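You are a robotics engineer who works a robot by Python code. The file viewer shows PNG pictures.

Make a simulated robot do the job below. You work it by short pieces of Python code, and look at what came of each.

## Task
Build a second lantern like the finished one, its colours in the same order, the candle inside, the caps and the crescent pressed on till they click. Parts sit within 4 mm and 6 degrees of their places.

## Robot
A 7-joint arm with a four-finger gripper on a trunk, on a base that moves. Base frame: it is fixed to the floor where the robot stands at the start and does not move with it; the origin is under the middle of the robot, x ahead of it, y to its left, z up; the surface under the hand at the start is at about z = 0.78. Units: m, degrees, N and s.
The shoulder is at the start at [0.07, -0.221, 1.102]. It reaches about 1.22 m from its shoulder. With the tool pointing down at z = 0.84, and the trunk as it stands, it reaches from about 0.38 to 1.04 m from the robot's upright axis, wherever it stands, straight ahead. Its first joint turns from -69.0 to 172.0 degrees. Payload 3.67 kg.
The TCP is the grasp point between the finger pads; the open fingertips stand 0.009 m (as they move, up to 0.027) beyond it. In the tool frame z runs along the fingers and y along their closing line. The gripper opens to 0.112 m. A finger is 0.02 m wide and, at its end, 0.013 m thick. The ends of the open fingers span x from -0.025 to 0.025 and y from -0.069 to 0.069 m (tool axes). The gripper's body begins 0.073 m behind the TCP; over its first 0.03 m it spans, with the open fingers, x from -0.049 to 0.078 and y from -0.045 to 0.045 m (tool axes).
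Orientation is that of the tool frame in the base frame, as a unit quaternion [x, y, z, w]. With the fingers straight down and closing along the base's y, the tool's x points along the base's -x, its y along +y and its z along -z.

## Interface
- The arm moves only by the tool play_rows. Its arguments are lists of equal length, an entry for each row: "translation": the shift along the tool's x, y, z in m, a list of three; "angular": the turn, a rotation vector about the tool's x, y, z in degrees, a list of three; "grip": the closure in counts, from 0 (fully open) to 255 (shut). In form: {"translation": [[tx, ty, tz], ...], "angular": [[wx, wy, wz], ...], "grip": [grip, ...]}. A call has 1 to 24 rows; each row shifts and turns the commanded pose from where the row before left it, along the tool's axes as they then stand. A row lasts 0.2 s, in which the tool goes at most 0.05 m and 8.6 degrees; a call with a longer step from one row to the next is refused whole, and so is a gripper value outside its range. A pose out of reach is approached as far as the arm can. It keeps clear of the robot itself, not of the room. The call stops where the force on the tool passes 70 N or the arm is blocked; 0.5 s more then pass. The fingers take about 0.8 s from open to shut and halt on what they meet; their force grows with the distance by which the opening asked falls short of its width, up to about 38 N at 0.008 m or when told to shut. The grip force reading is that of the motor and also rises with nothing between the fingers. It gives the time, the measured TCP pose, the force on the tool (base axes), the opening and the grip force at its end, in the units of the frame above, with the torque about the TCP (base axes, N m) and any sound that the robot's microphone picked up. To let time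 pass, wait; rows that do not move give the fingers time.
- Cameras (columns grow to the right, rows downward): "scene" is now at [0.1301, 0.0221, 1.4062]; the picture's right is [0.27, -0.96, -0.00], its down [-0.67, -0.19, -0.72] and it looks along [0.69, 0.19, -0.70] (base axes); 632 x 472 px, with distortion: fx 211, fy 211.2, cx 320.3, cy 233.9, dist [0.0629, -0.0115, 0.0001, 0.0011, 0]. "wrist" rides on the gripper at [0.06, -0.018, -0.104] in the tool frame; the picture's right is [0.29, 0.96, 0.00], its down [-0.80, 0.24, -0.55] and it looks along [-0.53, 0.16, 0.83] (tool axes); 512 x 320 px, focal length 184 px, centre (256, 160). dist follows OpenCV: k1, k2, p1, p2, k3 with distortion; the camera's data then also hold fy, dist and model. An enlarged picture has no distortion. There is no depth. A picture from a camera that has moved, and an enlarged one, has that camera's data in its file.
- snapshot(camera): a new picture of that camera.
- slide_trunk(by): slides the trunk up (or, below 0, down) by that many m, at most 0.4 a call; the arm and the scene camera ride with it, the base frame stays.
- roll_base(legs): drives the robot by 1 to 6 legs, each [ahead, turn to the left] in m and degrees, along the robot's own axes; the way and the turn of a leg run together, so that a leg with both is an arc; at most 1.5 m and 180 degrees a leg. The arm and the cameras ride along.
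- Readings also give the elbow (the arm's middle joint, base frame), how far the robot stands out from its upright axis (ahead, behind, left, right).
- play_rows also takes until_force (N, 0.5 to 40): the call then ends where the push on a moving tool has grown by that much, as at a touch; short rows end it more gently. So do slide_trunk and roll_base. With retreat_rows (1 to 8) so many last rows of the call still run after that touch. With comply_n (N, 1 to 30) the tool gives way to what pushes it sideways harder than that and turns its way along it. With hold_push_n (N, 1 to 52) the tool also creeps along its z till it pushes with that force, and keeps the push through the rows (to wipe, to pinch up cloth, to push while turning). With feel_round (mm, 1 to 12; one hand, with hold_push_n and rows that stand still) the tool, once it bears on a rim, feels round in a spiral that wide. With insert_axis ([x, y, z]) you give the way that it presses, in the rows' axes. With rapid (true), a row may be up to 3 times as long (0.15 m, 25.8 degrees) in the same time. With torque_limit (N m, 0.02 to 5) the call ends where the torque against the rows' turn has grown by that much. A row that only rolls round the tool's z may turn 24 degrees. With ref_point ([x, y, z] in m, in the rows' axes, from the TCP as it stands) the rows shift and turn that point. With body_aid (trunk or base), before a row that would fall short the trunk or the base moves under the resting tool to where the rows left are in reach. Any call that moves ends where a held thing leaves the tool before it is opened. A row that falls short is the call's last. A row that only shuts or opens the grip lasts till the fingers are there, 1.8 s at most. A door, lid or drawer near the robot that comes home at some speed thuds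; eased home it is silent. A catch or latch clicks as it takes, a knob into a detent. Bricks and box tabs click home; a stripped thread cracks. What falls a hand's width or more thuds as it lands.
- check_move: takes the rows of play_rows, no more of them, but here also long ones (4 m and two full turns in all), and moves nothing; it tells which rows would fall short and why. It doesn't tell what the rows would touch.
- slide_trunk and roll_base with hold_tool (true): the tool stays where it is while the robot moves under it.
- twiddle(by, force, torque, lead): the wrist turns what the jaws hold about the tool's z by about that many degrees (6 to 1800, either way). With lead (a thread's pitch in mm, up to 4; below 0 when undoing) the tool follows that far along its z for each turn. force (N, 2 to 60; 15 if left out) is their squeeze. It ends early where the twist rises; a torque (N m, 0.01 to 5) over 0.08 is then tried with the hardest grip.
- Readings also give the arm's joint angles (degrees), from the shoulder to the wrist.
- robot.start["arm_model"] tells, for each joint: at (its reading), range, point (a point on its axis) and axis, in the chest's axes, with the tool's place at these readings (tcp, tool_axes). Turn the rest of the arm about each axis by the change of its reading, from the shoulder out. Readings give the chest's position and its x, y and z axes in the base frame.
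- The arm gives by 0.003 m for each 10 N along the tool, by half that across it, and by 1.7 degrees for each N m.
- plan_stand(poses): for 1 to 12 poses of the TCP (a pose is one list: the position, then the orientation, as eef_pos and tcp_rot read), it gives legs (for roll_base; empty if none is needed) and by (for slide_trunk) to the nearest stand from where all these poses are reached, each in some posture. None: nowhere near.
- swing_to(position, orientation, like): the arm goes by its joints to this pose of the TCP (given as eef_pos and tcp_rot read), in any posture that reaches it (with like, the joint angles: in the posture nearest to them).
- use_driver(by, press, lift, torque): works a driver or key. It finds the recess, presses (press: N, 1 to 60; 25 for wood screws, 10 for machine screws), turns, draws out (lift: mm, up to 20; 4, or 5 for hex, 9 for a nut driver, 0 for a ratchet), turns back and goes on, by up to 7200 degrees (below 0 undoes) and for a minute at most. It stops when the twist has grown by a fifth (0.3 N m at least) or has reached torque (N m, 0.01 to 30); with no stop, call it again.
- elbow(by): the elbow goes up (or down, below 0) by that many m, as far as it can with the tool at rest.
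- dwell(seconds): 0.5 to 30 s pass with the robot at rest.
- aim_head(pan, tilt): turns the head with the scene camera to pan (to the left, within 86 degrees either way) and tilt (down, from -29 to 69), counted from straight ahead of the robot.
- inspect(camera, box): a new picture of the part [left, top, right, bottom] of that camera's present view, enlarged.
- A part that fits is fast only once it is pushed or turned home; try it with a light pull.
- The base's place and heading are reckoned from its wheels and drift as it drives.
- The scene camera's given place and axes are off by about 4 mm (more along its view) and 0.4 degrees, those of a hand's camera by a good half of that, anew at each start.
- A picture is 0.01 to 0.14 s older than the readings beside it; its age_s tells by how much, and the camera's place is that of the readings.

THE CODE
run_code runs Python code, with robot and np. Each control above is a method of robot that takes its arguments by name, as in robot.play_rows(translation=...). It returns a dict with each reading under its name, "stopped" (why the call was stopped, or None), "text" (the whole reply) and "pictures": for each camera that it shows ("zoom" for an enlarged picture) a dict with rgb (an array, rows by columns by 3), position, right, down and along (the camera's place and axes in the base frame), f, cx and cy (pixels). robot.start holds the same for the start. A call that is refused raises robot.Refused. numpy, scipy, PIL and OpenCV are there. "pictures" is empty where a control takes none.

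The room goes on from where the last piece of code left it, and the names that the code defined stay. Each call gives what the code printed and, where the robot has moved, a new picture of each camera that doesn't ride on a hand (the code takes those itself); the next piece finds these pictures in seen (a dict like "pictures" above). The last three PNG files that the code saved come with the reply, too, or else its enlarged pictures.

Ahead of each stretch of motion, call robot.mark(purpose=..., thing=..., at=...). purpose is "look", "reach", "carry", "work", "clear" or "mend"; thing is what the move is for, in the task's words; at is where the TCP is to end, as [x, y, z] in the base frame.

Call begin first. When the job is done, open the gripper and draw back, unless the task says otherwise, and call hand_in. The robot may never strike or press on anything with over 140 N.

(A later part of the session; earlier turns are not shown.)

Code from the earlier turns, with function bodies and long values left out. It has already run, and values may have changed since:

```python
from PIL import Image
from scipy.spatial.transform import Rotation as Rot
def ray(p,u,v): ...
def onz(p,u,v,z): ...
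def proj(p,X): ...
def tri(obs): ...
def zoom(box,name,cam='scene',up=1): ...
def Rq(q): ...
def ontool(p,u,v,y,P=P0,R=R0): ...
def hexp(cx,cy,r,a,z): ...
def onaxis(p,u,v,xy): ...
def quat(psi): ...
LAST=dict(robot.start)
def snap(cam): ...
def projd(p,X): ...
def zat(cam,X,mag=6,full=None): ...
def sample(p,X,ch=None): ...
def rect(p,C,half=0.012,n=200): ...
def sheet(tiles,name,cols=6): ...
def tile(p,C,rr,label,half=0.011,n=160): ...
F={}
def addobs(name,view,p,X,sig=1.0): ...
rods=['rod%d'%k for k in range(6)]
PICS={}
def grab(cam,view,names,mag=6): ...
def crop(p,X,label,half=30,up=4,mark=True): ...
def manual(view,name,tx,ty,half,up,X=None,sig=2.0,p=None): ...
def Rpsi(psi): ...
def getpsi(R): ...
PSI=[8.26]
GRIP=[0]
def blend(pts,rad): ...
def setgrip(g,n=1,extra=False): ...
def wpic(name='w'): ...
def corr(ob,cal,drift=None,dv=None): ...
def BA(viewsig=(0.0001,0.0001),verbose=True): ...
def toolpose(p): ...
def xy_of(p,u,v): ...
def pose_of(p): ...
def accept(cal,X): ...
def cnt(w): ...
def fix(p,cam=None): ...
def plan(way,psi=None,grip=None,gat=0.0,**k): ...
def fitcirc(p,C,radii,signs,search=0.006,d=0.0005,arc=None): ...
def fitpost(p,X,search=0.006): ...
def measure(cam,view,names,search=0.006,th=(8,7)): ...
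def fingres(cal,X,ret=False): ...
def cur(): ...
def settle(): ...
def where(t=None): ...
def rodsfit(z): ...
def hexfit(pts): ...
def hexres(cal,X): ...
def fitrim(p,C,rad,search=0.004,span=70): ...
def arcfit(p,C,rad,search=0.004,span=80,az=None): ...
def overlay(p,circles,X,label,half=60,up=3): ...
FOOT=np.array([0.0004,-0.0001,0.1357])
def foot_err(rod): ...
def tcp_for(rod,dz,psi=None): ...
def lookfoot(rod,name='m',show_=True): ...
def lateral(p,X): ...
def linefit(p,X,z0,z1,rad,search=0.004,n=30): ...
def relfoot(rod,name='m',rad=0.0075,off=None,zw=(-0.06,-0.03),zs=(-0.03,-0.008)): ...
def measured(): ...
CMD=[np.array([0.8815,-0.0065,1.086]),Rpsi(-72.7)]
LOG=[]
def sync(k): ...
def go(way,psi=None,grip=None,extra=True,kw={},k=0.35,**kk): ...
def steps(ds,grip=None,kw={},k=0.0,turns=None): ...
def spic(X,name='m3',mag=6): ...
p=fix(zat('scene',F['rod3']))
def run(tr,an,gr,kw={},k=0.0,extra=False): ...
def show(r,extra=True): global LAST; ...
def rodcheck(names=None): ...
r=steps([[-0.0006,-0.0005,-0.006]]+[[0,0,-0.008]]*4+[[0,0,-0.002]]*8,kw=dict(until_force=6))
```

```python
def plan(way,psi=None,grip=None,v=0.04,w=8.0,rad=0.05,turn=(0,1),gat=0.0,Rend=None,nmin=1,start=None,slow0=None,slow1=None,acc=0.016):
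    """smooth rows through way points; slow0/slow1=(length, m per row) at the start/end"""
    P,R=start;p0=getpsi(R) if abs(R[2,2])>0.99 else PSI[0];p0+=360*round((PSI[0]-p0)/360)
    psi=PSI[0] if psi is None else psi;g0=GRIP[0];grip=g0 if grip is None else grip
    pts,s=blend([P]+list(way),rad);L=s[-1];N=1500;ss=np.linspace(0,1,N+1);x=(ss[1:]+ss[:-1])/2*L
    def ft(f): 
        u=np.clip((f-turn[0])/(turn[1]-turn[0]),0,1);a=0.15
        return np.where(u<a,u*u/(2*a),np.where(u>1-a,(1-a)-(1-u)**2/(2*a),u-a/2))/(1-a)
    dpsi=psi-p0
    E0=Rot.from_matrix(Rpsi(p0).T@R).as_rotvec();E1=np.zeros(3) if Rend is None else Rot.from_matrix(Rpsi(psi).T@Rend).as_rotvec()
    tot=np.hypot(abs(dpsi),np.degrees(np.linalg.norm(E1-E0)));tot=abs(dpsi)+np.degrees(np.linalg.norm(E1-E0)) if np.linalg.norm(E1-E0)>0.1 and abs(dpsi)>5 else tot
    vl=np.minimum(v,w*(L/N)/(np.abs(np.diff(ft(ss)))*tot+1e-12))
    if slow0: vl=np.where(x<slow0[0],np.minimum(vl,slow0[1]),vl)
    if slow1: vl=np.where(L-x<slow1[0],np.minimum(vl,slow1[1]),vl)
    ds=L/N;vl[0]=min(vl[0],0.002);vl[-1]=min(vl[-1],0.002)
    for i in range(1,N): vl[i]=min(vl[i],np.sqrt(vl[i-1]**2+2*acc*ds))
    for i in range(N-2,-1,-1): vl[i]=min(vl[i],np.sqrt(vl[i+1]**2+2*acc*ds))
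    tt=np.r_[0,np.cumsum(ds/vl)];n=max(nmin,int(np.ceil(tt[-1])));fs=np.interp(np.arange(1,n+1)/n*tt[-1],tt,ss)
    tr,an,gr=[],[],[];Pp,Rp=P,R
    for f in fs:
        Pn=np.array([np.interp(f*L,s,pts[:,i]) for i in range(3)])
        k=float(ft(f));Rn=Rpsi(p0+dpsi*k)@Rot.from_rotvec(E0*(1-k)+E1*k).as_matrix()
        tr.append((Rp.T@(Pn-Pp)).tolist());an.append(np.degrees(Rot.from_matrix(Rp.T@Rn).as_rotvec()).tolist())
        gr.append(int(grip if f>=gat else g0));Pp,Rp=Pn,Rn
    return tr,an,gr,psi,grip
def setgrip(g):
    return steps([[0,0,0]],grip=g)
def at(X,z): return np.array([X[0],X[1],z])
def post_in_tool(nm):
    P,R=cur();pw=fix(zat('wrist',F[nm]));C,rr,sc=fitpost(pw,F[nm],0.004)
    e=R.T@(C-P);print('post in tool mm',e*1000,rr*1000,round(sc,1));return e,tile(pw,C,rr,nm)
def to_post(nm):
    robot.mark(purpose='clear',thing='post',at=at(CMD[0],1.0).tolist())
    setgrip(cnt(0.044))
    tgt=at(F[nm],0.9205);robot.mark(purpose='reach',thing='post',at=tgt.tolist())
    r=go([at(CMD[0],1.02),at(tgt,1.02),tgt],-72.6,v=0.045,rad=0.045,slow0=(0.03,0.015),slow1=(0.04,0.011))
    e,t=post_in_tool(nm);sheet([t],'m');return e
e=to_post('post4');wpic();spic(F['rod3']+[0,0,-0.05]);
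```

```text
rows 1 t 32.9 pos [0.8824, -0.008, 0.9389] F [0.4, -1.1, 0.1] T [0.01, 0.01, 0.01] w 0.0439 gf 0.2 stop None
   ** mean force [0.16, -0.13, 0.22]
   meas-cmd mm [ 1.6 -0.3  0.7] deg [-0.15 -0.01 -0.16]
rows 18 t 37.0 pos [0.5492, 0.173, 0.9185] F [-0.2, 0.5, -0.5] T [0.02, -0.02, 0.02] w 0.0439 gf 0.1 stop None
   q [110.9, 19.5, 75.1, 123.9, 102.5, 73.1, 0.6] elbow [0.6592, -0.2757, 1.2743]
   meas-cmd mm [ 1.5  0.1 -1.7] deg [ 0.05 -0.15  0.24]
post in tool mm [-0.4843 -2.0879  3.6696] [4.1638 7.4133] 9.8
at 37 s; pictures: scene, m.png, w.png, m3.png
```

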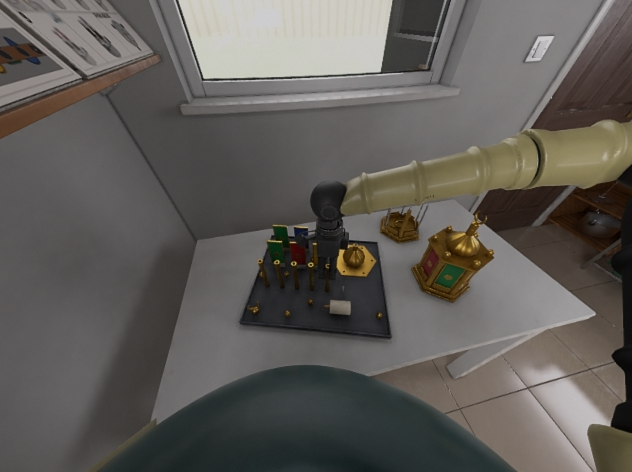

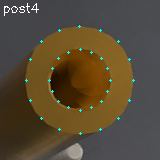

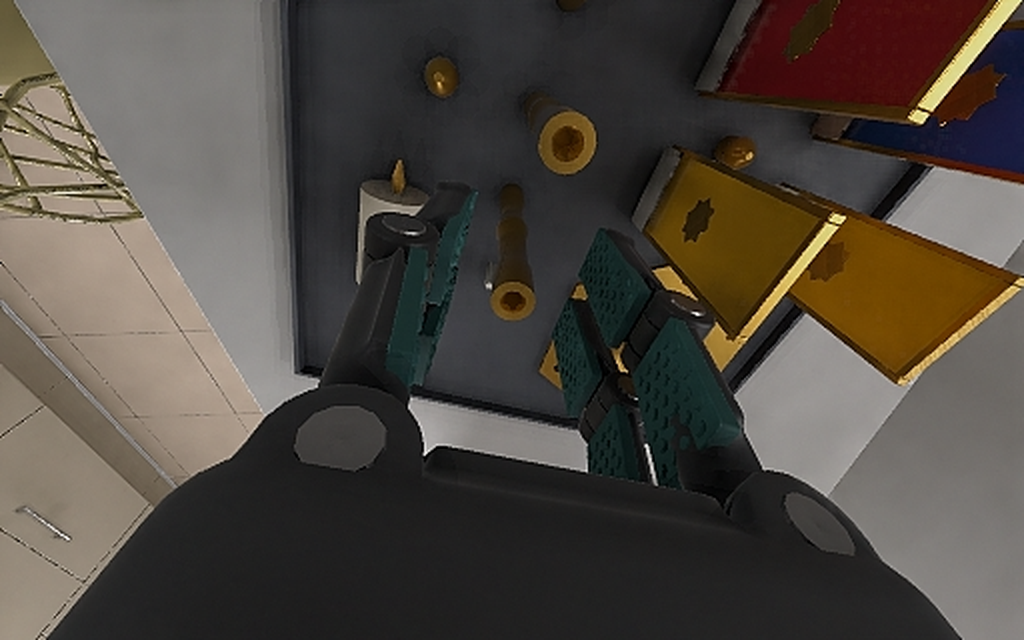

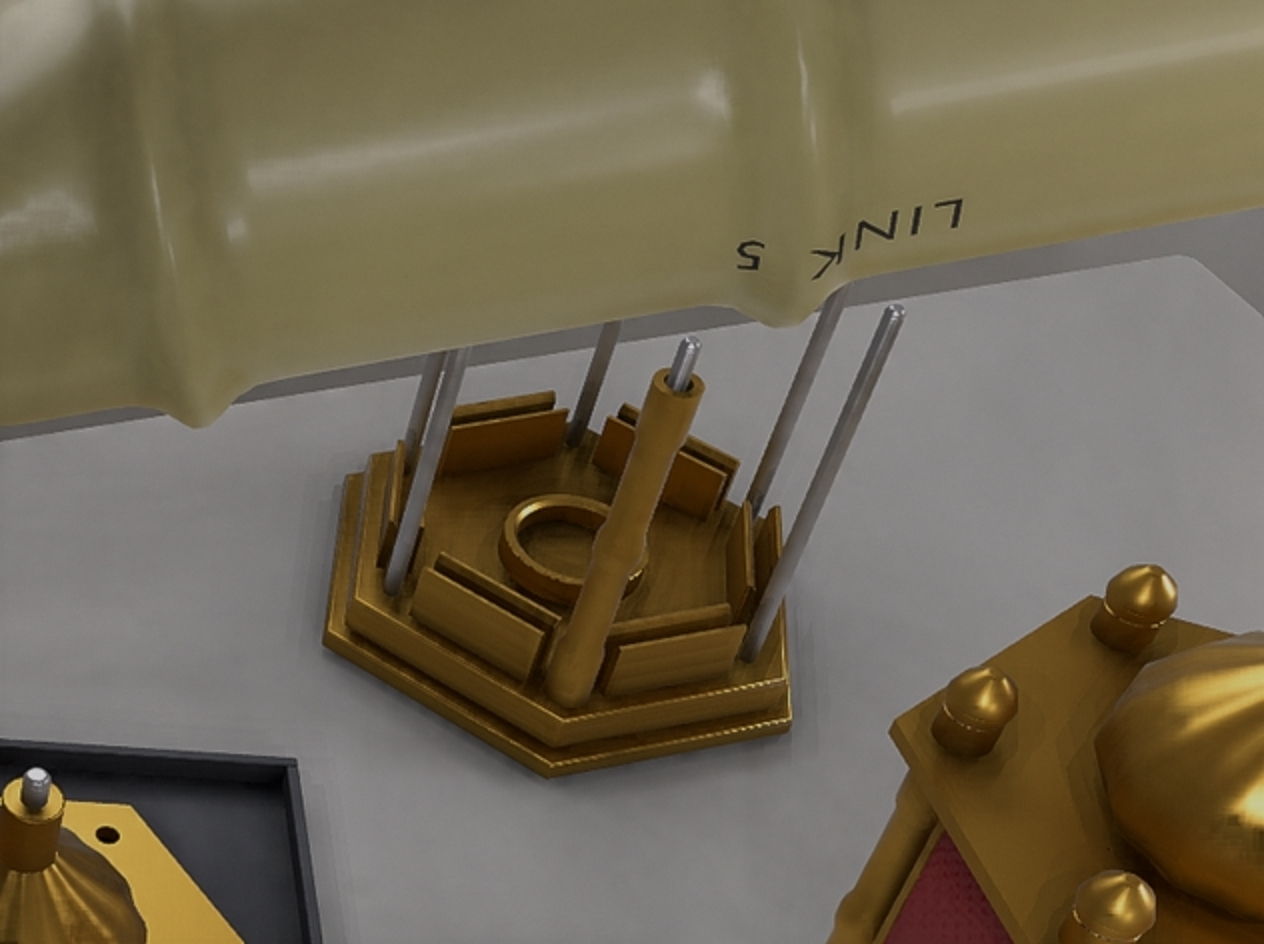

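```python
GZ=[0.9205]
def grasp_post(nm,e):
    d=CMD[1]@np.array([e[0],e[1],0])
    if np.linalg.norm(d)>0.0007: steps([d,[0,0,0]],grip=[cnt(0.028),cnt(0.005)])
    else: setgrip(cnt(0.005))
    CMD[0][:2]=F[nm][:2];GZ[0]=CMD[0][2]
    FOOT[2]=measured()[0][2]-0.7847
def relfoot(rod,name='m',zw=(-0.06,-0.03),zs=(-0.03,-0.008)):
    P,R=cur();f=P+R@FOOT;A=[];b=[];tiles=[]
    for cam,zz,hf,up in(('wrist',zw,80,3),('scene',zs,40,6)):
        p=fix(zat(cam,f))
        if cam=='wrist': C,sc=arcfit(p,f,0.0075,0.002)
        else:
            s,nrm,sc,_=linefit(p,f,f[2]+0.003,f[2]+0.016,0.0075,0.004);C=f+s*nrm
        s,nrm,q,im=linefit(p,F[rod],F[rod][2]+zz[0],F[rod][2]+zz[1],0.003,0.0025 if cam=='wrist' else 0.0008)
        Xr=F[rod]+s*nrm;A.append(nrm[:2]);b.append((C-Xr)@nrm)
        print(cam,'rod offset %.2f (q %.0f) foot-rod %.2f (q %.1f)'%(s*1000,q,b[-1]*1000,sc),'foot in tool',(R.T@(C-P)*1000).round(1))
        tiles.append(overlay(p,[(C,0.0075,(0,255,255))]+[(Xr+[0,0,z],0.003,(255,0,0)) for z in(0,*zz)],C,cam,hf,up))
    e=np.linalg.solve(np.array(A),np.array(b));print('foot - rod mm',e*1000,' by pose',(f-F[rod])*1000);sheet(tiles,name);return np.r_[e,0]
def carry_post(rod,psi=-72.6):
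    tgt=tcp_for(rod,0.005,psi);robot.mark(purpose='carry',thing='post',at=at(tgt,0.939).tolist())
    r=go([at(CMD[0],1.135),at(tgt,1.135),tgt],psi,v=0.045,rad=[0.075,0.03],slow0=(0.035,0.016),slow1=(0.022,0.008),turn=(0.25,0.85))
    return relfoot(rod)
grasp_post('post4',e)
e=carry_post('rod1');wpic();
```

```text
rows 2 t 38.5 pos [0.5472, 0.1714, 0.9187] F [-0.3, 0.6, 0.5] T [0.07, 0.02, -0.01] w 0.011 gf 21.7 stop None
   meas-cmd mm [ 0.3  0.  -1.1] deg [ 0.15 -0.12  0.13]
rows 22 t 43.4 pos [0.9882, -0.0576, 1.088] F [0.1, 0.1, 0.3] T [-0.03, -0.03, 0.05] w 0.0111 gf 22.1 stop None
   q [110.1, 31.4, 78.8, 71.2, 106.4, 95.0, -60.3] elbow [0.636, -0.3828, 1.2551]
   meas-cmd mm [-0.6 -2.5  0.6] deg [ 0.15  0.11 -0.1 ]
wrist rod offset 0.90 (q 60) foot-rod -2.12 (q 9.2) foot in tool [ -0.1   0.2 134.1]
scene rod offset 0.00 (q 25) foot-rod -1.50 (q 71.8) foot in tool [  0.2  -0.2 134.1]
foot - rod mm [-1.6723 -1.303 ]  by pose [-0.7669 -1.164   4.7866]
at 43 s; pictures: scene, m.png, w.png
```

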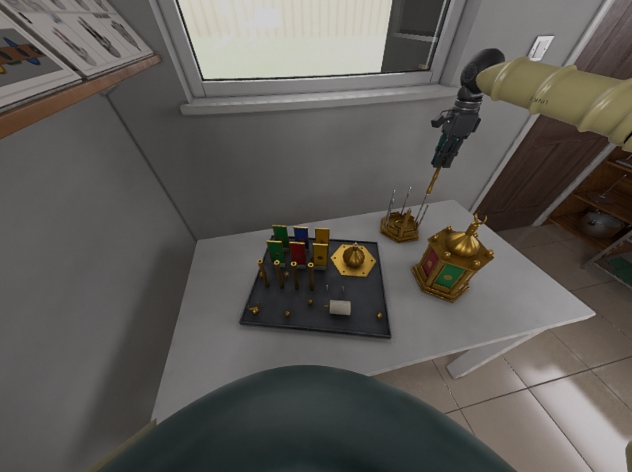

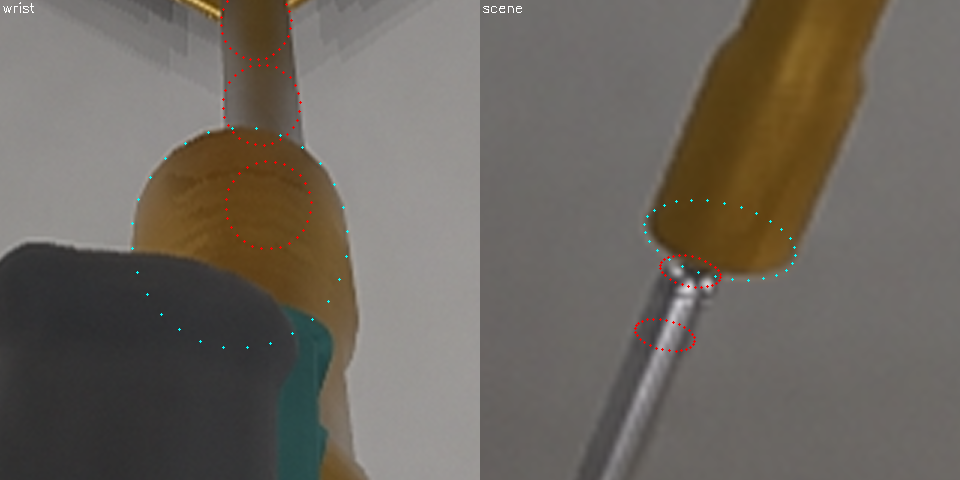

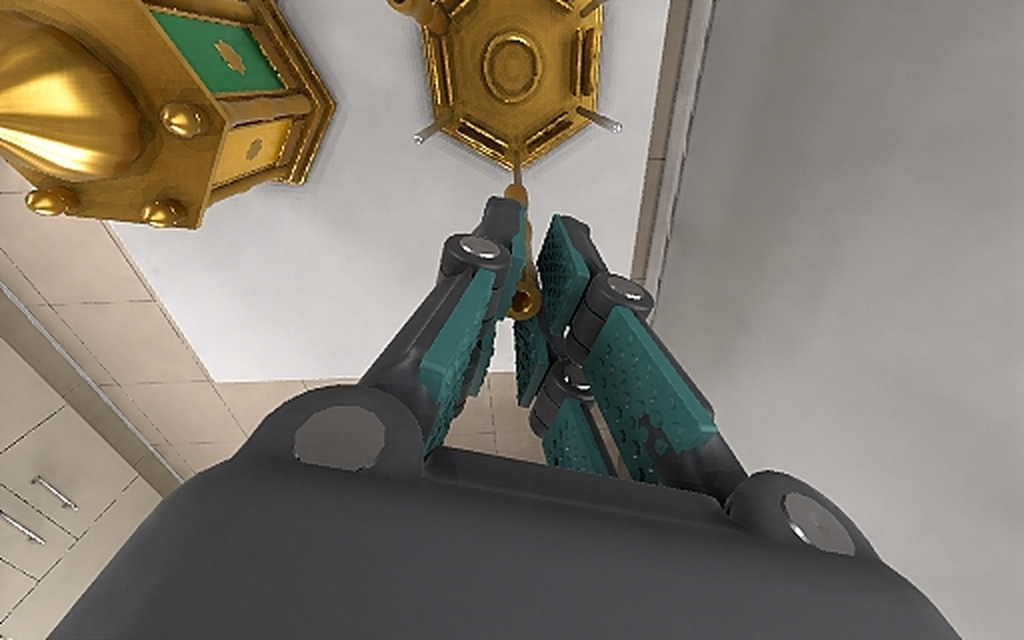

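```python
pl=zoom([0,0,180,120],'m2','wrist',2);PICS['w6']={'lant':pl}
def insert_post(rod,e):
    h=measured()[0][2]-FOOT[2]-0.802
    ds=[[-e[0],-e[1],-0.001],[0,0,-0.001],[0,0,-0.002],[0,0,-0.003],[0,0,-0.004]];rest=h-0.011-0.007
    ds+=[[0,0,-rest/13]]*13+[[0,0,-0.003]]+[[0,0,-0.0017]]*5
    r=steps(ds,kw=dict(until_force=7));z=measured()[0][2]-FOOT[2];print('foot z',round(z,4));CMD[0][:2]=F[rod][:2];return z
z=insert_post('rod1',e)
spic(F['rod3']+[0,0,-0.05]);
```

```text
m2 (320, 512, 3) 491.3 682.7 426.7
rows 24 t 51.5 pos [0.9904, -0.0543, 0.9355] F [0.0, 0.1, 1.3] T [0.0, -0.02, 0.02] w 0.0111 gf 22.2 stop stopped in row 24: the force on the tool changed by as much as was asked; t
   meas-cmd mm [-0.2 -1.6  0. ] deg [-0.05  0.04 -0.02]
foot z 0.8011
at 52 s; pictures: scene, m2.png, m3.png
```

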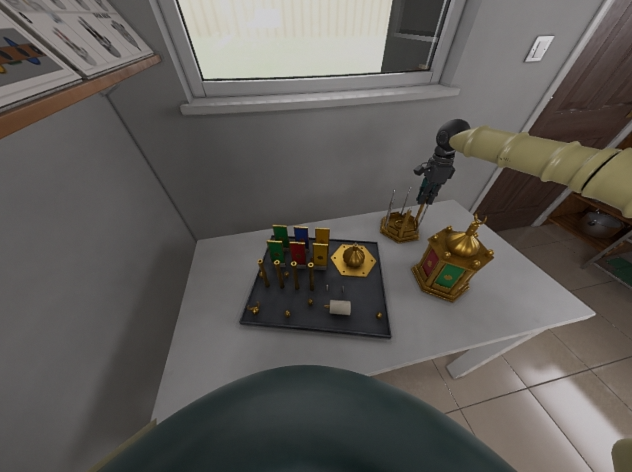

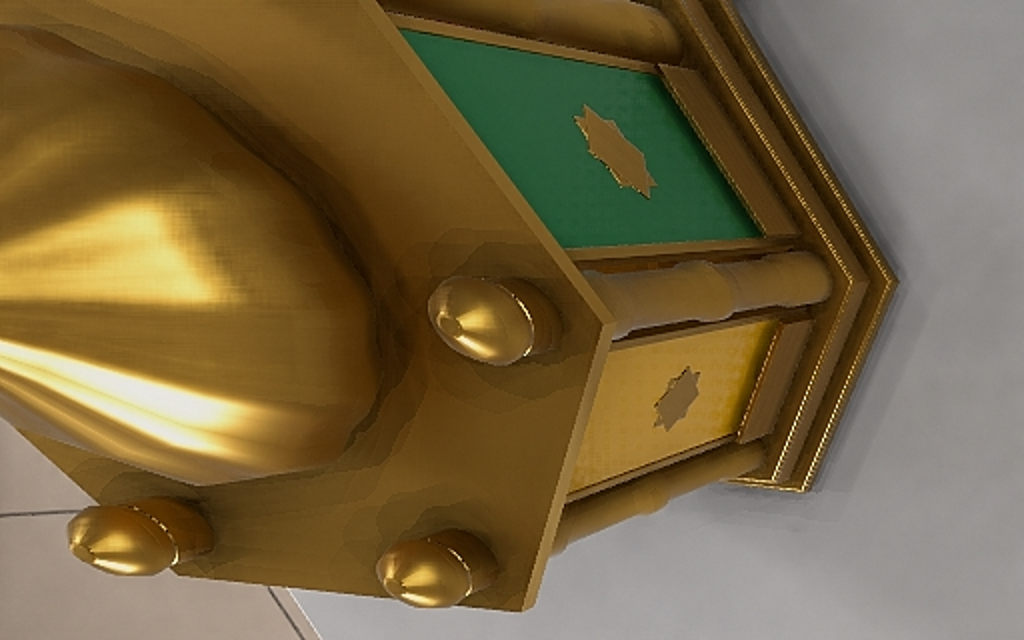

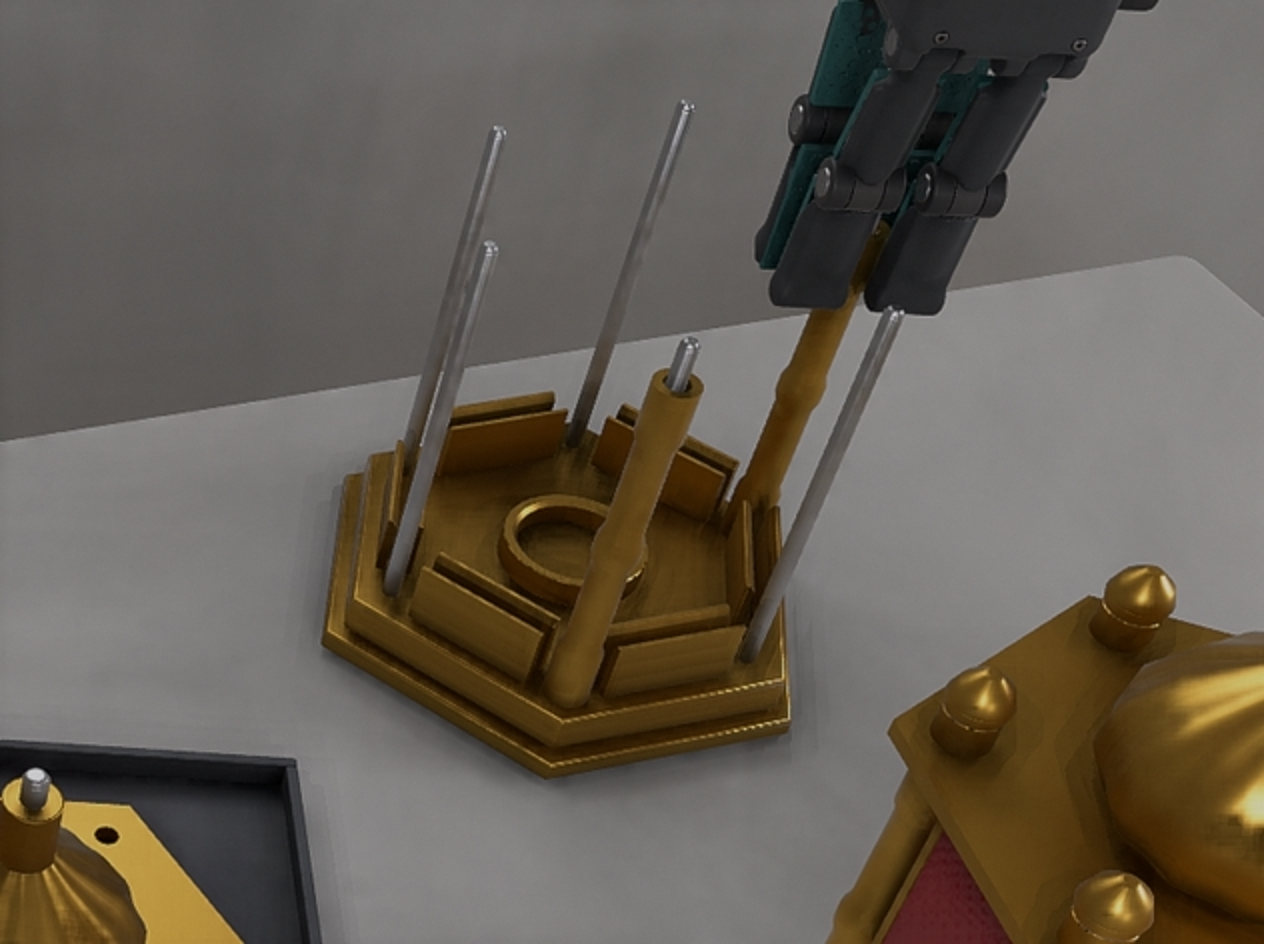

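```python
pl=zoom([0,0,200,150],'m2','wrist',2);PICS['w7']={'lant':pl}
e=to_post('post3')
if np.abs(e[:2]).max()<0.004:
    grasp_post('post3',e)
    e=carry_post('rod0')
```

```text
m2 (320, 512, 3) 393.0 546.1 341.3
rows 1 t 52.1 pos [0.9895, -0.0557, 0.9342] F [0.6, -1.2, -0.2] T [0.01, 0.01, -0.01] w 0.0439 gf 0.1 stop None
   ** mean force [0.13, -0.01, 0.82]
   meas-cmd mm [ 0.8 -1.6 -1.5] deg [0.06 0.05 0.01]
rows 22 t 56.8 pos [0.5331, 0.2206, 0.9206] F [0.1, 0.0, -0.1] T [0.0, -0.02, 0.01] w 0.0439 gf 0.2 stop None
   q [109.5, 13.9, 77.3, 120.6, 102.9, 74.0, 3.5] elbow [0.6666, -0.2264, 1.2657]
   meas-cmd mm [ 1.1 -0.6  0.3] deg [ 0.04  0.08 -0.01]
post in tool mm [-0.1196 -1.3517  5.6108] [4.2525 7.4333] 11.4
rows 2 t 58.0 pos [0.532, 0.2204, 0.9224] F [-0.8, 0.6, 0.5] T [0.01, 0.05, 0.0] w 0.0103 gf 23.4 stop None
   meas-cmd mm [ 1.  -0.1  1.5] deg [ 0.07 -0.01 -0.06]
rows 23 t 63.1 pos [1.0137, 0.005, 1.09] F [-0.6, 0.7, 0.4] T [0.02, -0.02, 0.01] w 0.0103 gf 22.2 stop None
   q [107.6, 23.8, 81.7, 62.2, 104.8, 96.5, -61.0] elbow [0.6585, -0.3145, 1.2478]
   meas-cmd mm [-1.9 -3.   0.1] deg [ 0.1   0.04 -0.12]
wrist rod offset 0.30 (q 30) foot-rod -3.15 (q 8.1) foot in tool [  0.    0.3 137.4]
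scene rod offset 0.20 (q 28) foot-rod -1.61 (q 69.9) foot in tool [  1.6   0.3 137.4]
foot - rod mm [-2.8659 -1.4803]  by pose [-1.8725 -2.576   4.6997]
at 63 s; pictures: scene, m2.png, m.png
```

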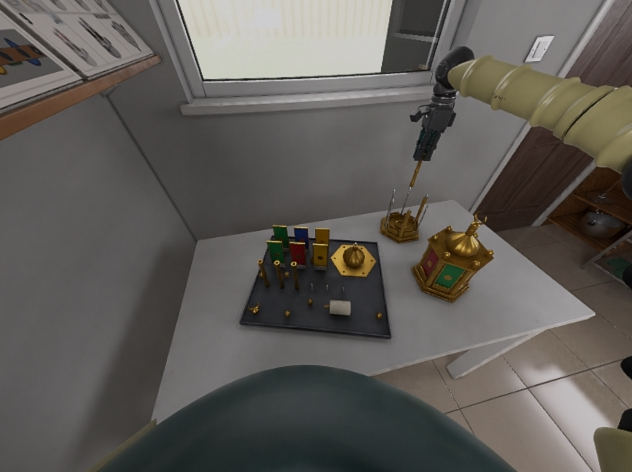

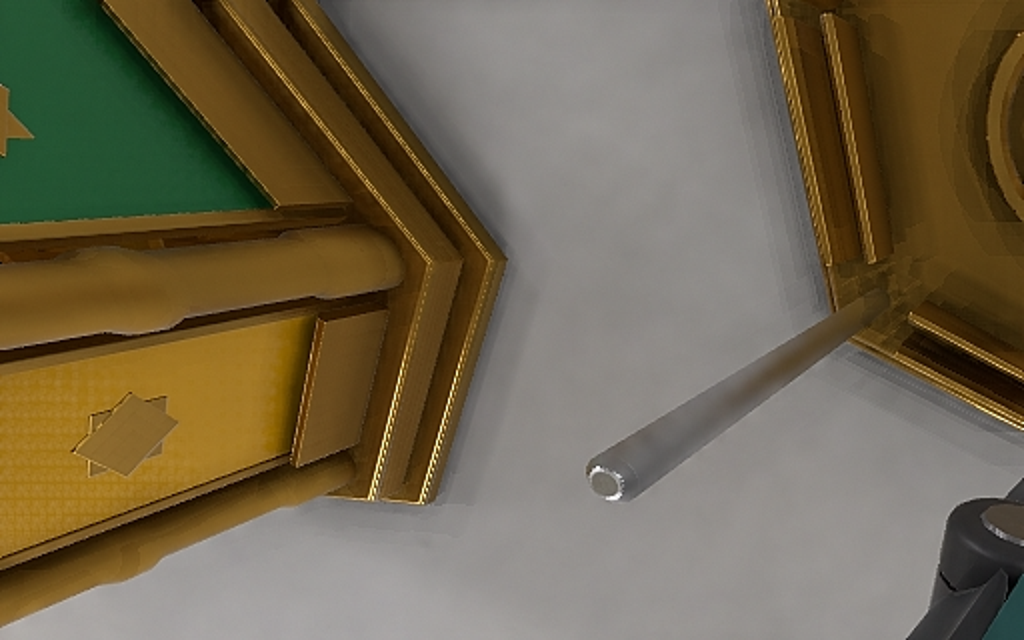

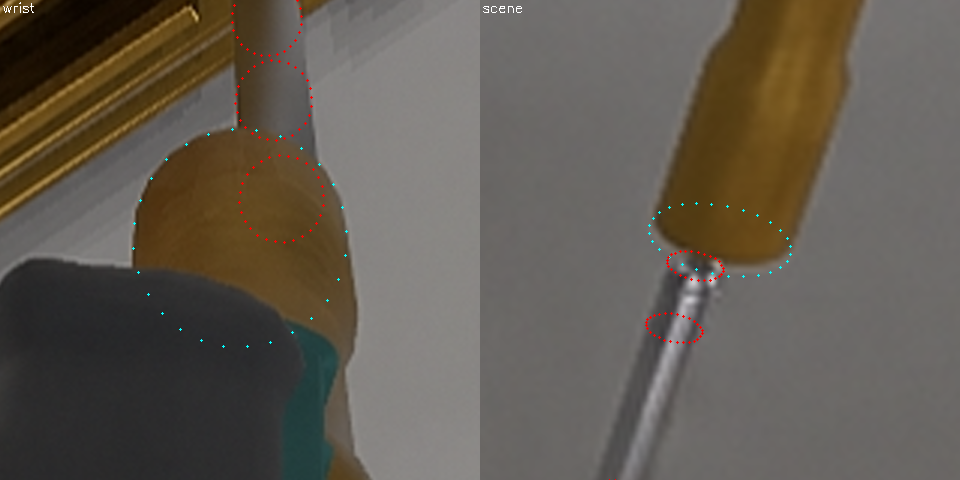

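```python
def align_insert(rod,e):
    if np.linalg.norm(e)>0.0023:
        steps([[-e[0]*0.7,-e[1]*0.7,-0.001],[-e[0]*0.3,-e[1]*0.3,-0.0012]]);e=relfoot(rod)
        if np.linalg.norm(e)>0.0023: return None
    return insert_post(rod,e)
z=align_insert('rod0',e)
spic(F['rod3']+[0,0,-0.05]);
```

```text
rows 2 t 63.9 pos [1.0194, 0.0065, 1.0873] F [0.0, 0.0, -0.4] T [0.02, 0.0, 0.03] w 0.0103 gf 21.5 stop None
   meas-cmd mm [ 0.6 -1.6  0.1] deg [ 0.09  0.06 -0.07]
wrist rod offset 0.80 (q 32) foot-rod 0.95 (q 9.3) foot in tool [  0.    0.3 137.4]
scene rod offset 0.05 (q 24) foot-rod 0.27 (q 68.5) foot in tool [  0.9   0.1 137.4]
foot - rod mm [1.006 0.227]  by pose [ 2.0454 -0.3201  2.9389]
rows 24 t 71.4 pos [1.0178, 0.0081, 0.9369] F [0.9, -0.6, 3.8] T [-0.12, -0.04, 0.0] w 0.0103 gf 21.8 stop None
   meas-cmd mm [ 0.6 -1.   2.5] deg [ 0.01  0.03 -0.12]
foot z 0.7999
at 71 s; pictures: scene, m.png, m3.png
```

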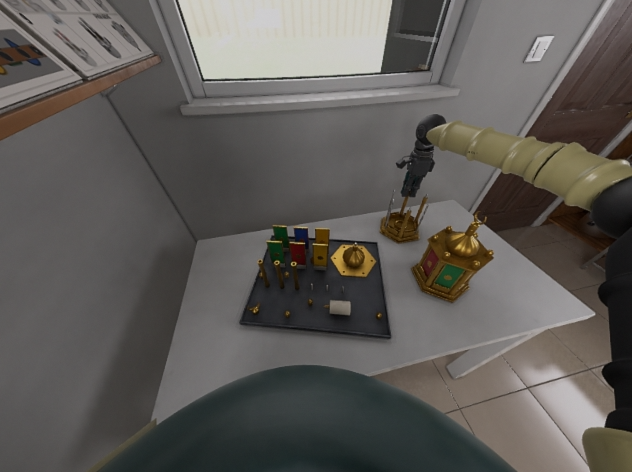

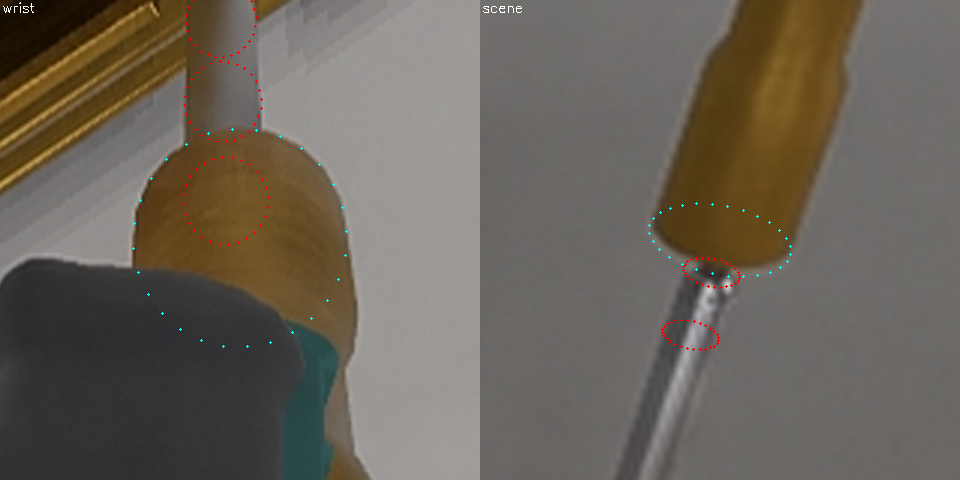

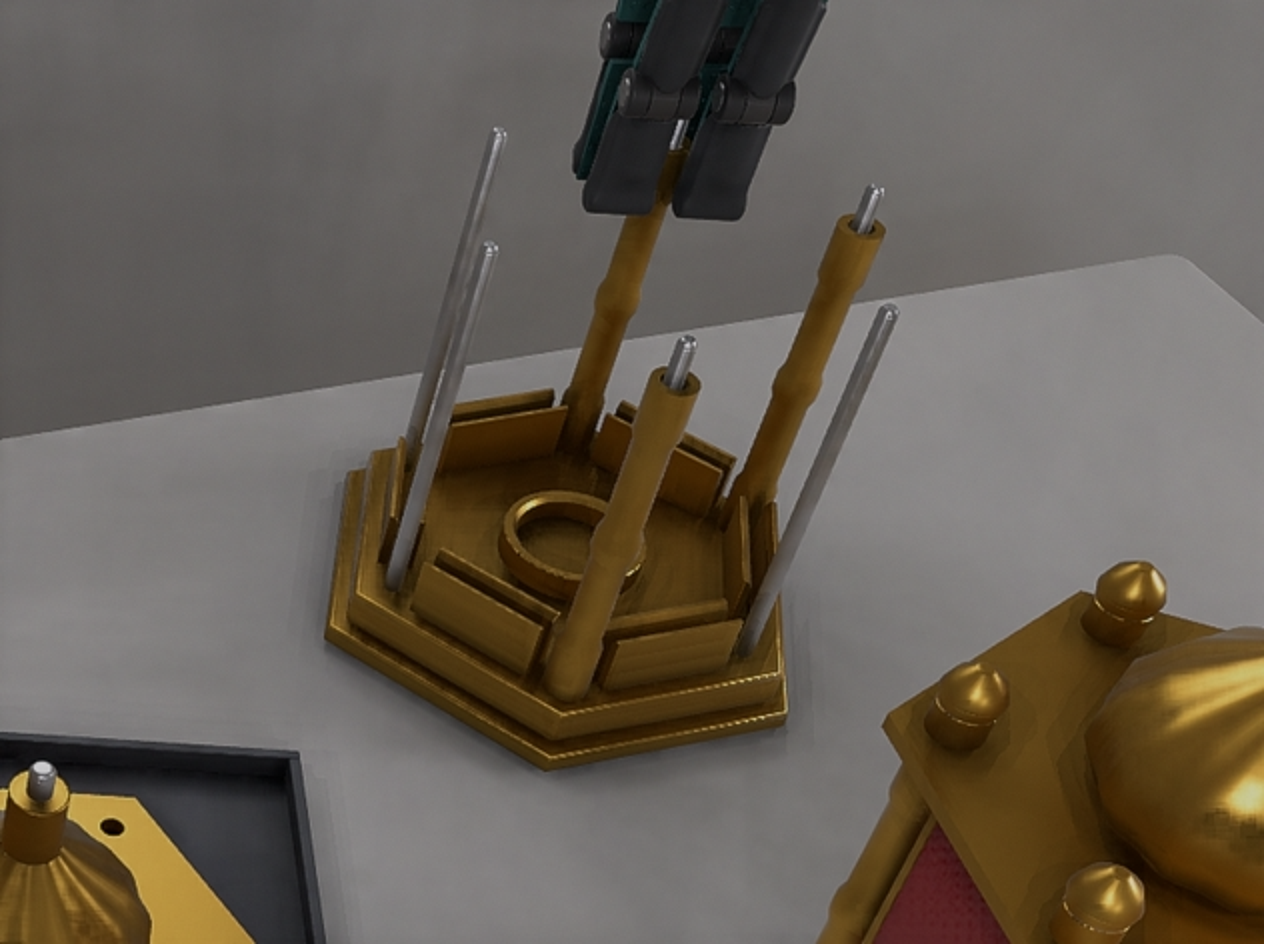

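```python
_relfoot=relfoot
def relfoot(*a,**k):
    settle();return _relfoot(*a,**k)
e=to_post('post2')
if np.abs(e[:2]).max()<0.004:
    grasp_post('post2',e)
    e=carry_post('rod5')
```

```text
rows 1 t 72.6 pos [1.0178, 0.0085, 0.9367] F [1.2, -0.5, 0.1] T [0.01, 0.0, 0.0] w 0.0428 gf 0.1 stop None
   ** mean force [-1.14, -0.9, 0.78]
   meas-cmd mm [ 2.  -0.7  2.3] deg [ 0.06  0.12 -0.11]
rows 23 t 77.7 pos [0.5197, 0.2665, 0.9212] F [0.4, 0.3, -0.3] T [0.02, -0.01, 0.04] w 0.0428 gf 0.1 stop None
   q [107.4, 8.6, 79.5, 116.7, 102.3, 75.6, 5.8] elbow [0.6673, -0.1754, 1.2541]
   meas-cmd mm [ 2.6 -1.   0.8] deg [ 0.05  0.07 -0.1 ]
post in tool mm [ 0.8812 -2.4143  6.017 ] [4.3339 7.4509] 13.9
rows 2 t 78.8 pos [0.5162, 0.2666, 0.921] F [0.9, 0.1, 0.5] T [0.03, -0.01, -0.01] w 0.0114 gf 21.9 stop None
   meas-cmd mm [ 1.4 -0.9  0.2] deg [ 0.11  0.13 -0.11]
rows 23 t 83.9 pos [0.9745, 0.0622, 1.0902] F [0.8, -0.4, -0.1] T [0.01, 0.06, -0.02] w 0.0114 gf 22.0 stop None
   q [107.3, 22.1, 83.9, 67.4, 104.7, 96.6, -54.1] elbow [0.6608, -0.2963, 1.2459]
   meas-cmd mm [-0.3 -0.7  1. ] deg [0.   0.06 0.  ]
wrist rod offset 0.50 (q 79) foot-rod -0.94 (q 5.1) foot in tool [ -0.2   0.  136.2]
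scene rod offset -0.30 (q 13) foot-rod 0.31 (q 59.4) foot in tool [  0.8   0.  136.2]
foot - rod mm [-1.3841  0.2777]  by pose [-0.14   -0.3947  5.3242]
at 84 s; pictures: scene, m.png
```

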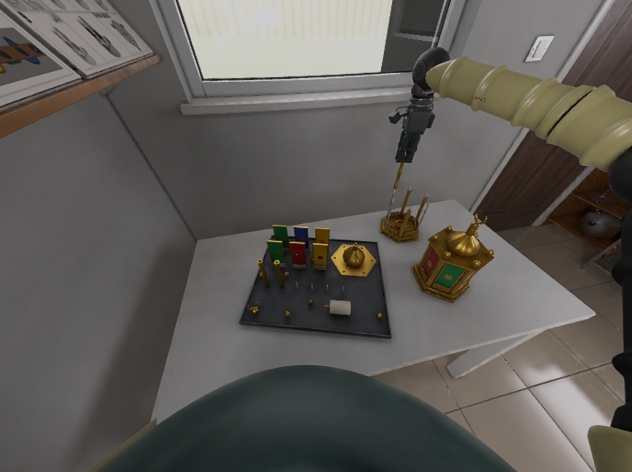

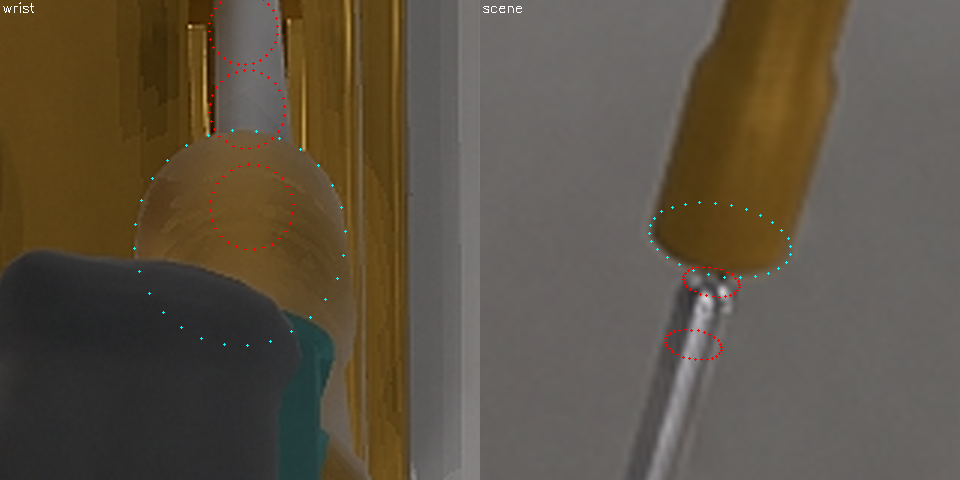

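```python
z=insert_post('rod5',e+[-0.0002,0,0])
def to_post(nm,ff=np.array([-0.0018,0.0003,0])):
    robot.mark(purpose='clear',thing='post',at=at(CMD[0],1.0).tolist())
    setgrip(cnt(0.044))
    tgt=at(F[nm],0.9205)+ff;robot.mark(purpose='reach',thing='post',at=tgt.tolist())
    r=go([at(CMD[0],1.02),at(tgt,1.02),tgt],-72.6,v=0.045,rad=0.045,slow0=(0.03,0.015),slow1=(0.04,0.011))
    settle();e,t=post_in_tool(nm);sheet([t],'m');return e
def carry_post(rod,psi=-72.6,ff=np.array([0.0012,0.0005,0])):
    tgt=tcp_for(rod,0.005,psi)+ff;robot.mark(purpose='carry',thing='post',at=at(tgt,0.939).tolist())
    r=go([at(CMD[0],1.135),at(tgt,1.135),tgt],psi,v=0.045,rad=[0.075,0.03],slow0=(0.035,0.016),slow1=(0.022,0.008),turn=(0.25,0.85))
    return relfoot(rod)
if z<0.805:
    e=to_post('post1')
    if np.abs(e[:2]).max()<0.004:
        grasp_post('post1',e)
        e=carry_post('rod2')
spic(F['rod3']+[0,0,-0.05]);
```

```text
rows 24 t 91.8 pos [0.9761, 0.063, 0.9389] F [-0.4, 0.1, 4.7] T [-0.06, 0.0, -0.02] w 0.0106 gf 22.1 stop None
   meas-cmd mm [-0.4 -0.   4.5] deg [ 0.03  0.01 -0.06]
foot z 0.8014
rows 1 t 93.0 pos [0.9775, 0.0626, 0.9371] F [-0.5, -0.2, -0.8] T [0.02, 0.0, 0.04] w 0.0438 gf 0.1 stop None
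   ** mean force [-0.17, 0.28, 0.26]
   meas-cmd mm [ 1.7 -1.   3.7] deg [ 0.03  0.05 -0.  ]
rows 22 t 97.8 pos [0.5013, 0.3155, 0.9217] F [0.2, -0.2, -0.5] T [0.01, 0.0, -0.02] w 0.0438 gf 0.1 stop None
   q [106.3, 3.1, 81.5, 112.5, 102.4, 77.0, 7.6] elbow [0.6676, -0.1251, 1.2433]
   meas-cmd mm [0.7 0.2 0.3] deg [-0.    0.06  0.  ]
post in tool mm [0.0721 0.3723 4.8043] [4.2695 7.3741] 13.1
rows 1 t 99.1 pos [0.5017, 0.3159, 0.9217] F [-0.5, -0.1, 0.2] T [-0.01, -0.01, -0.02] w 0.0102 gf 22.6 stop None
   ** mean force [0.48, -0.29, 0.06]
   meas-cmd mm [1.6 0.3 0.8] deg [-0.05 -0.07  0.  ]
rows 24 t 104.4 pos [0.9224, -0.0642, 1.0902] F [-0.4, 1.1, -0.2] T [-0.03, 0.01, -0.01] w 0.01 gf 22.1 stop None
   q [107.1, 37.4, 87.1, 83.8, 102.8, 98.9, -52.2] elbow [0.6225, -0.431, 1.2298]
   meas-cmd mm [-1.3 -2.1  0.7] deg [ 0.05  0.1  -0.05]
wrist rod offset -1.10 (q 21) foot-rod -0.08 (q 8.5) foot in tool [ -0.5   0.4 136.7]
scene rod offset -0.20 (q 90) foot-rod -0.00 (q 58.3) foot in tool [  1.2   0.3 136.7]
foot - rod mm [-0.1106  0.013 ]  by pose [-0.9375 -0.9265  5.177 ]
at 104 s; pictures: scene, m.png, m3.png
```

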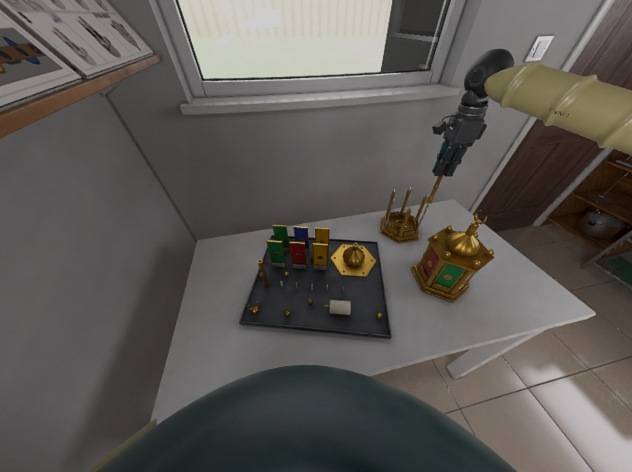

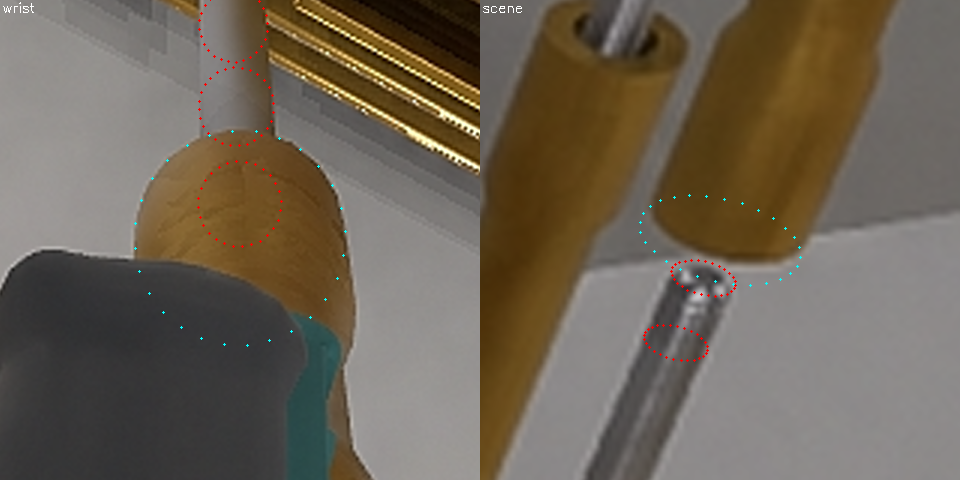

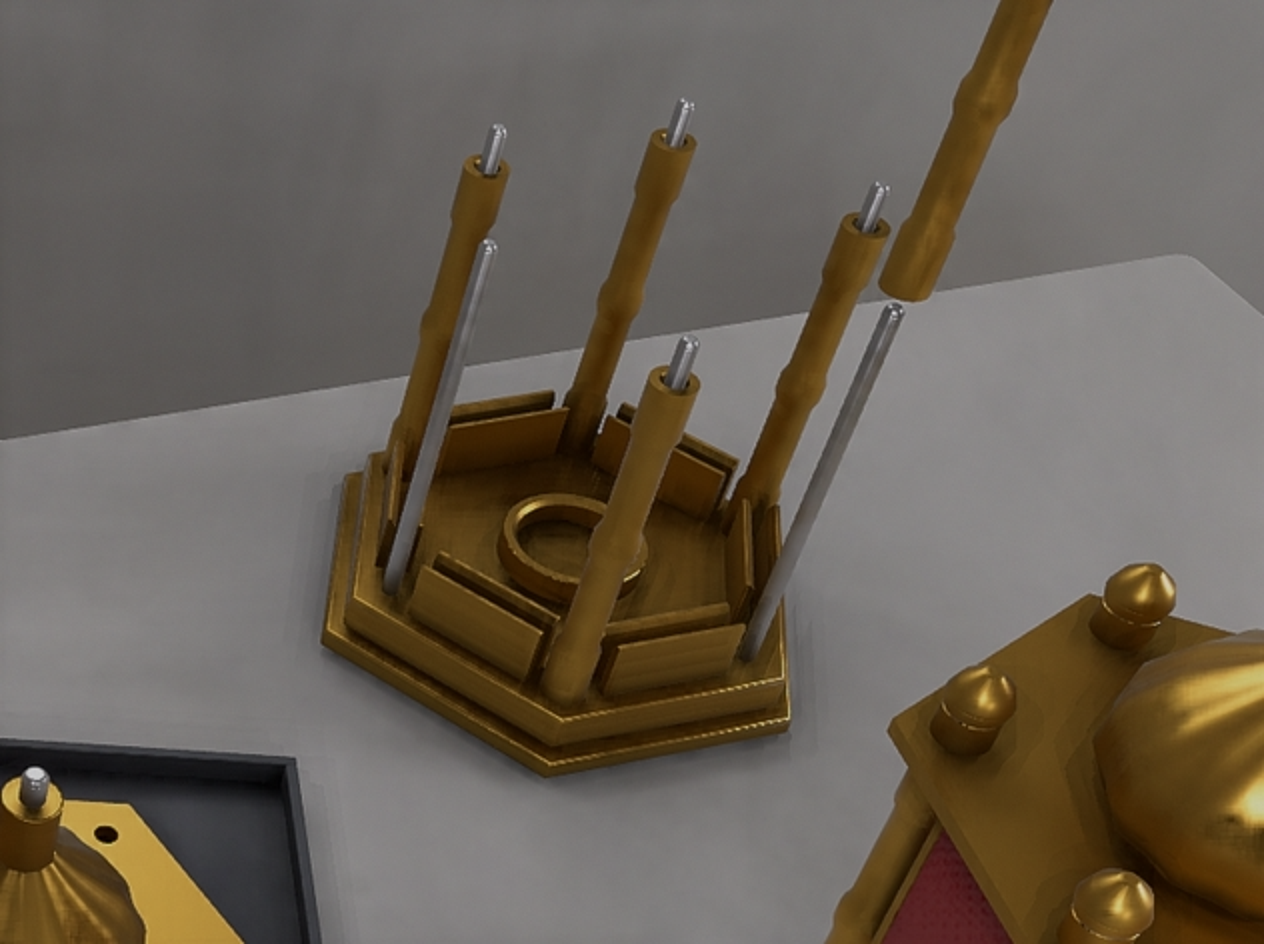

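```python
def insert_post(rod,e):
    h=measured()[0][2]-FOOT[2]-0.802
    ds=[[-e[0],-e[1],-0.001],[0,0,-0.001],[0,0,-0.002],[0,0,-0.003],[0,0,-0.004]];rest=h-0.011-0.007
    ds+=[[0,0,-rest/13]]*13+[[0,0,-0.003]]+[[0,0,-0.0015]]*5
    r=steps(ds,kw=dict(until_force=7));z=measured()[0][2]-FOOT[2];print('foot z',round(z,4),'elbow',r['elbow']);CMD[0][:2]=F[rod][:2];return z
z=insert_post('rod2',e)
if z<0.805:
    e=to_post('post0')
    if np.abs(e[:2]).max()<0.004:
        grasp_post('post0',e)
        e=carry_post('rod4')
```

```text
rows 24 t 112.1 pos [0.9237, -0.0635, 0.937] F [0.9, -1.3, 2.7] T [-0.01, -0.01, 0.01] w 0.01 gf 22.3 stop None
   meas-cmd mm [-0.7 -1.2  1.7] deg [ 0.02  0.01 -0.03]
foot z 0.7998 elbow [0.6323, -0.445, 1.162]
rows 1 t 113.6 pos [0.9239, -0.0631, 0.9372] F [-0.2, 0.3, -0.1] T [0.01, 0.01, -0.04] w 0.044 gf 0.0 stop None
   ** mean force [0.52, -0.91, 0.42]
   meas-cmd mm [ 0.5 -1.4  1.9] deg [-0.03  0.07  0.05]
rows 24 t 118.8 pos [0.4852, 0.3622, 0.9209] F [-0.4, -0.4, 0.3] T [-0.01, 0.01, -0.04] w 0.044 gf 0.1 stop None
   q [103.1, -2.2, 84.2, 107.6, 100.8, 80.2, 9.0] elbow [0.6616, -0.0769, 1.2195]
   meas-cmd mm [ 1.2 -0.5  0.3] deg [-0.03  0.13  0.01]
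post in tool mm [-0.7571  0.3685  5.3551] [4.1131 7.4243] 10.9
rows 2 t 120.1 pos [0.4857, 0.3631, 0.9204] F [0.1, 0.0, -0.4] T [-0.05, 0.0, -0.01] w 0.0108 gf 22.8 stop None
   meas-cmd mm [0.2 0.2 0. ] deg [ 0.03 -0.   -0.  ]
rows 23 t 125.2 pos [0.9092, 0.053, 1.0898] F [0.2, 0.4, 0.2] T [0.02, -0.02, 0.02] w 0.0106 gf 22.8 stop None
   q [107.0, 27.7, 87.2, 80.8, 103.8, 97.6, -45.7] elbow [0.6527, -0.3471, 1.2394]
   meas-cmd mm [-1.1 -2.6  1.4] deg [-0.21 -0.06  0.07]
wrist rod offset -1.30 (q 77) foot-rod -1.07 (q 5.7) foot in tool [  0.1  -0.2 135.9]
scene rod offset 0.10 (q 14) foot-rod -1.62 (q 24.6) foot in tool [  1.5   0.2 135.9]
foot - rod mm [-0.0794 -1.6229]  by pose [-0.6147 -2.6801  6.1242]
at 125 s; pictures: scene, m.png
```

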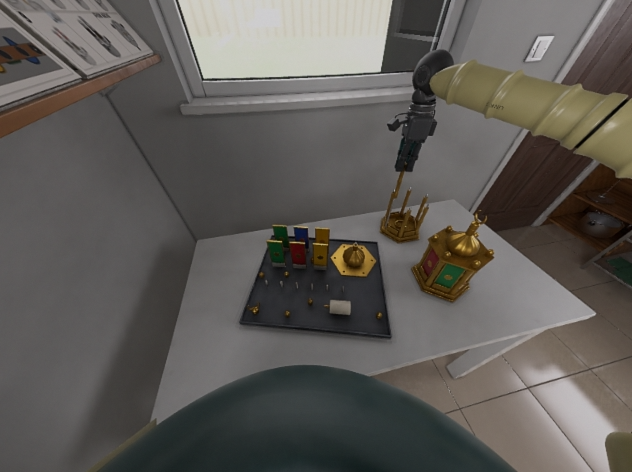

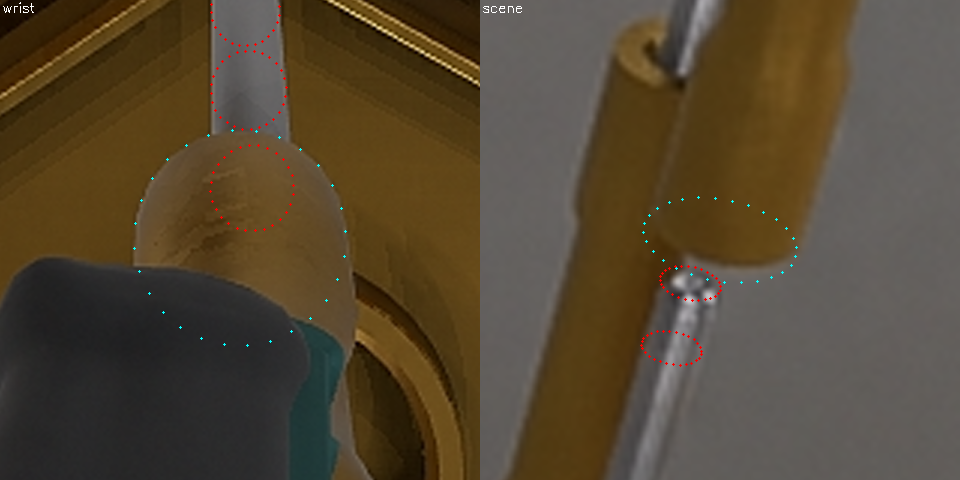

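```python
z=insert_post('rod4',np.array([0,-0.0018,0]))
spic(F['rod3']+[0,0,-0.05],'m1');pc=spic([0.495,0.15,0.80],'m2');print(fix(pc)['f'])
```

```text
rows 24 t 132.6 pos [0.909, 0.0549, 0.9422] F [0.6, -3.8, -2.0] T [-0.04, 0.0, -0.02] w 0.0102 gf 21.0 stop stopped in row 21: the force on the tool changed by as much as was asked; t
   meas-cmd mm [ 0.3 -1.9  0. ] deg [ 0.22 -0.34  0.19]
foot z 0.8062 elbow [0.6644, -0.3625, 1.1761]
1276.7
at 133 s; pictures: scene, m1.png, m2.png
```

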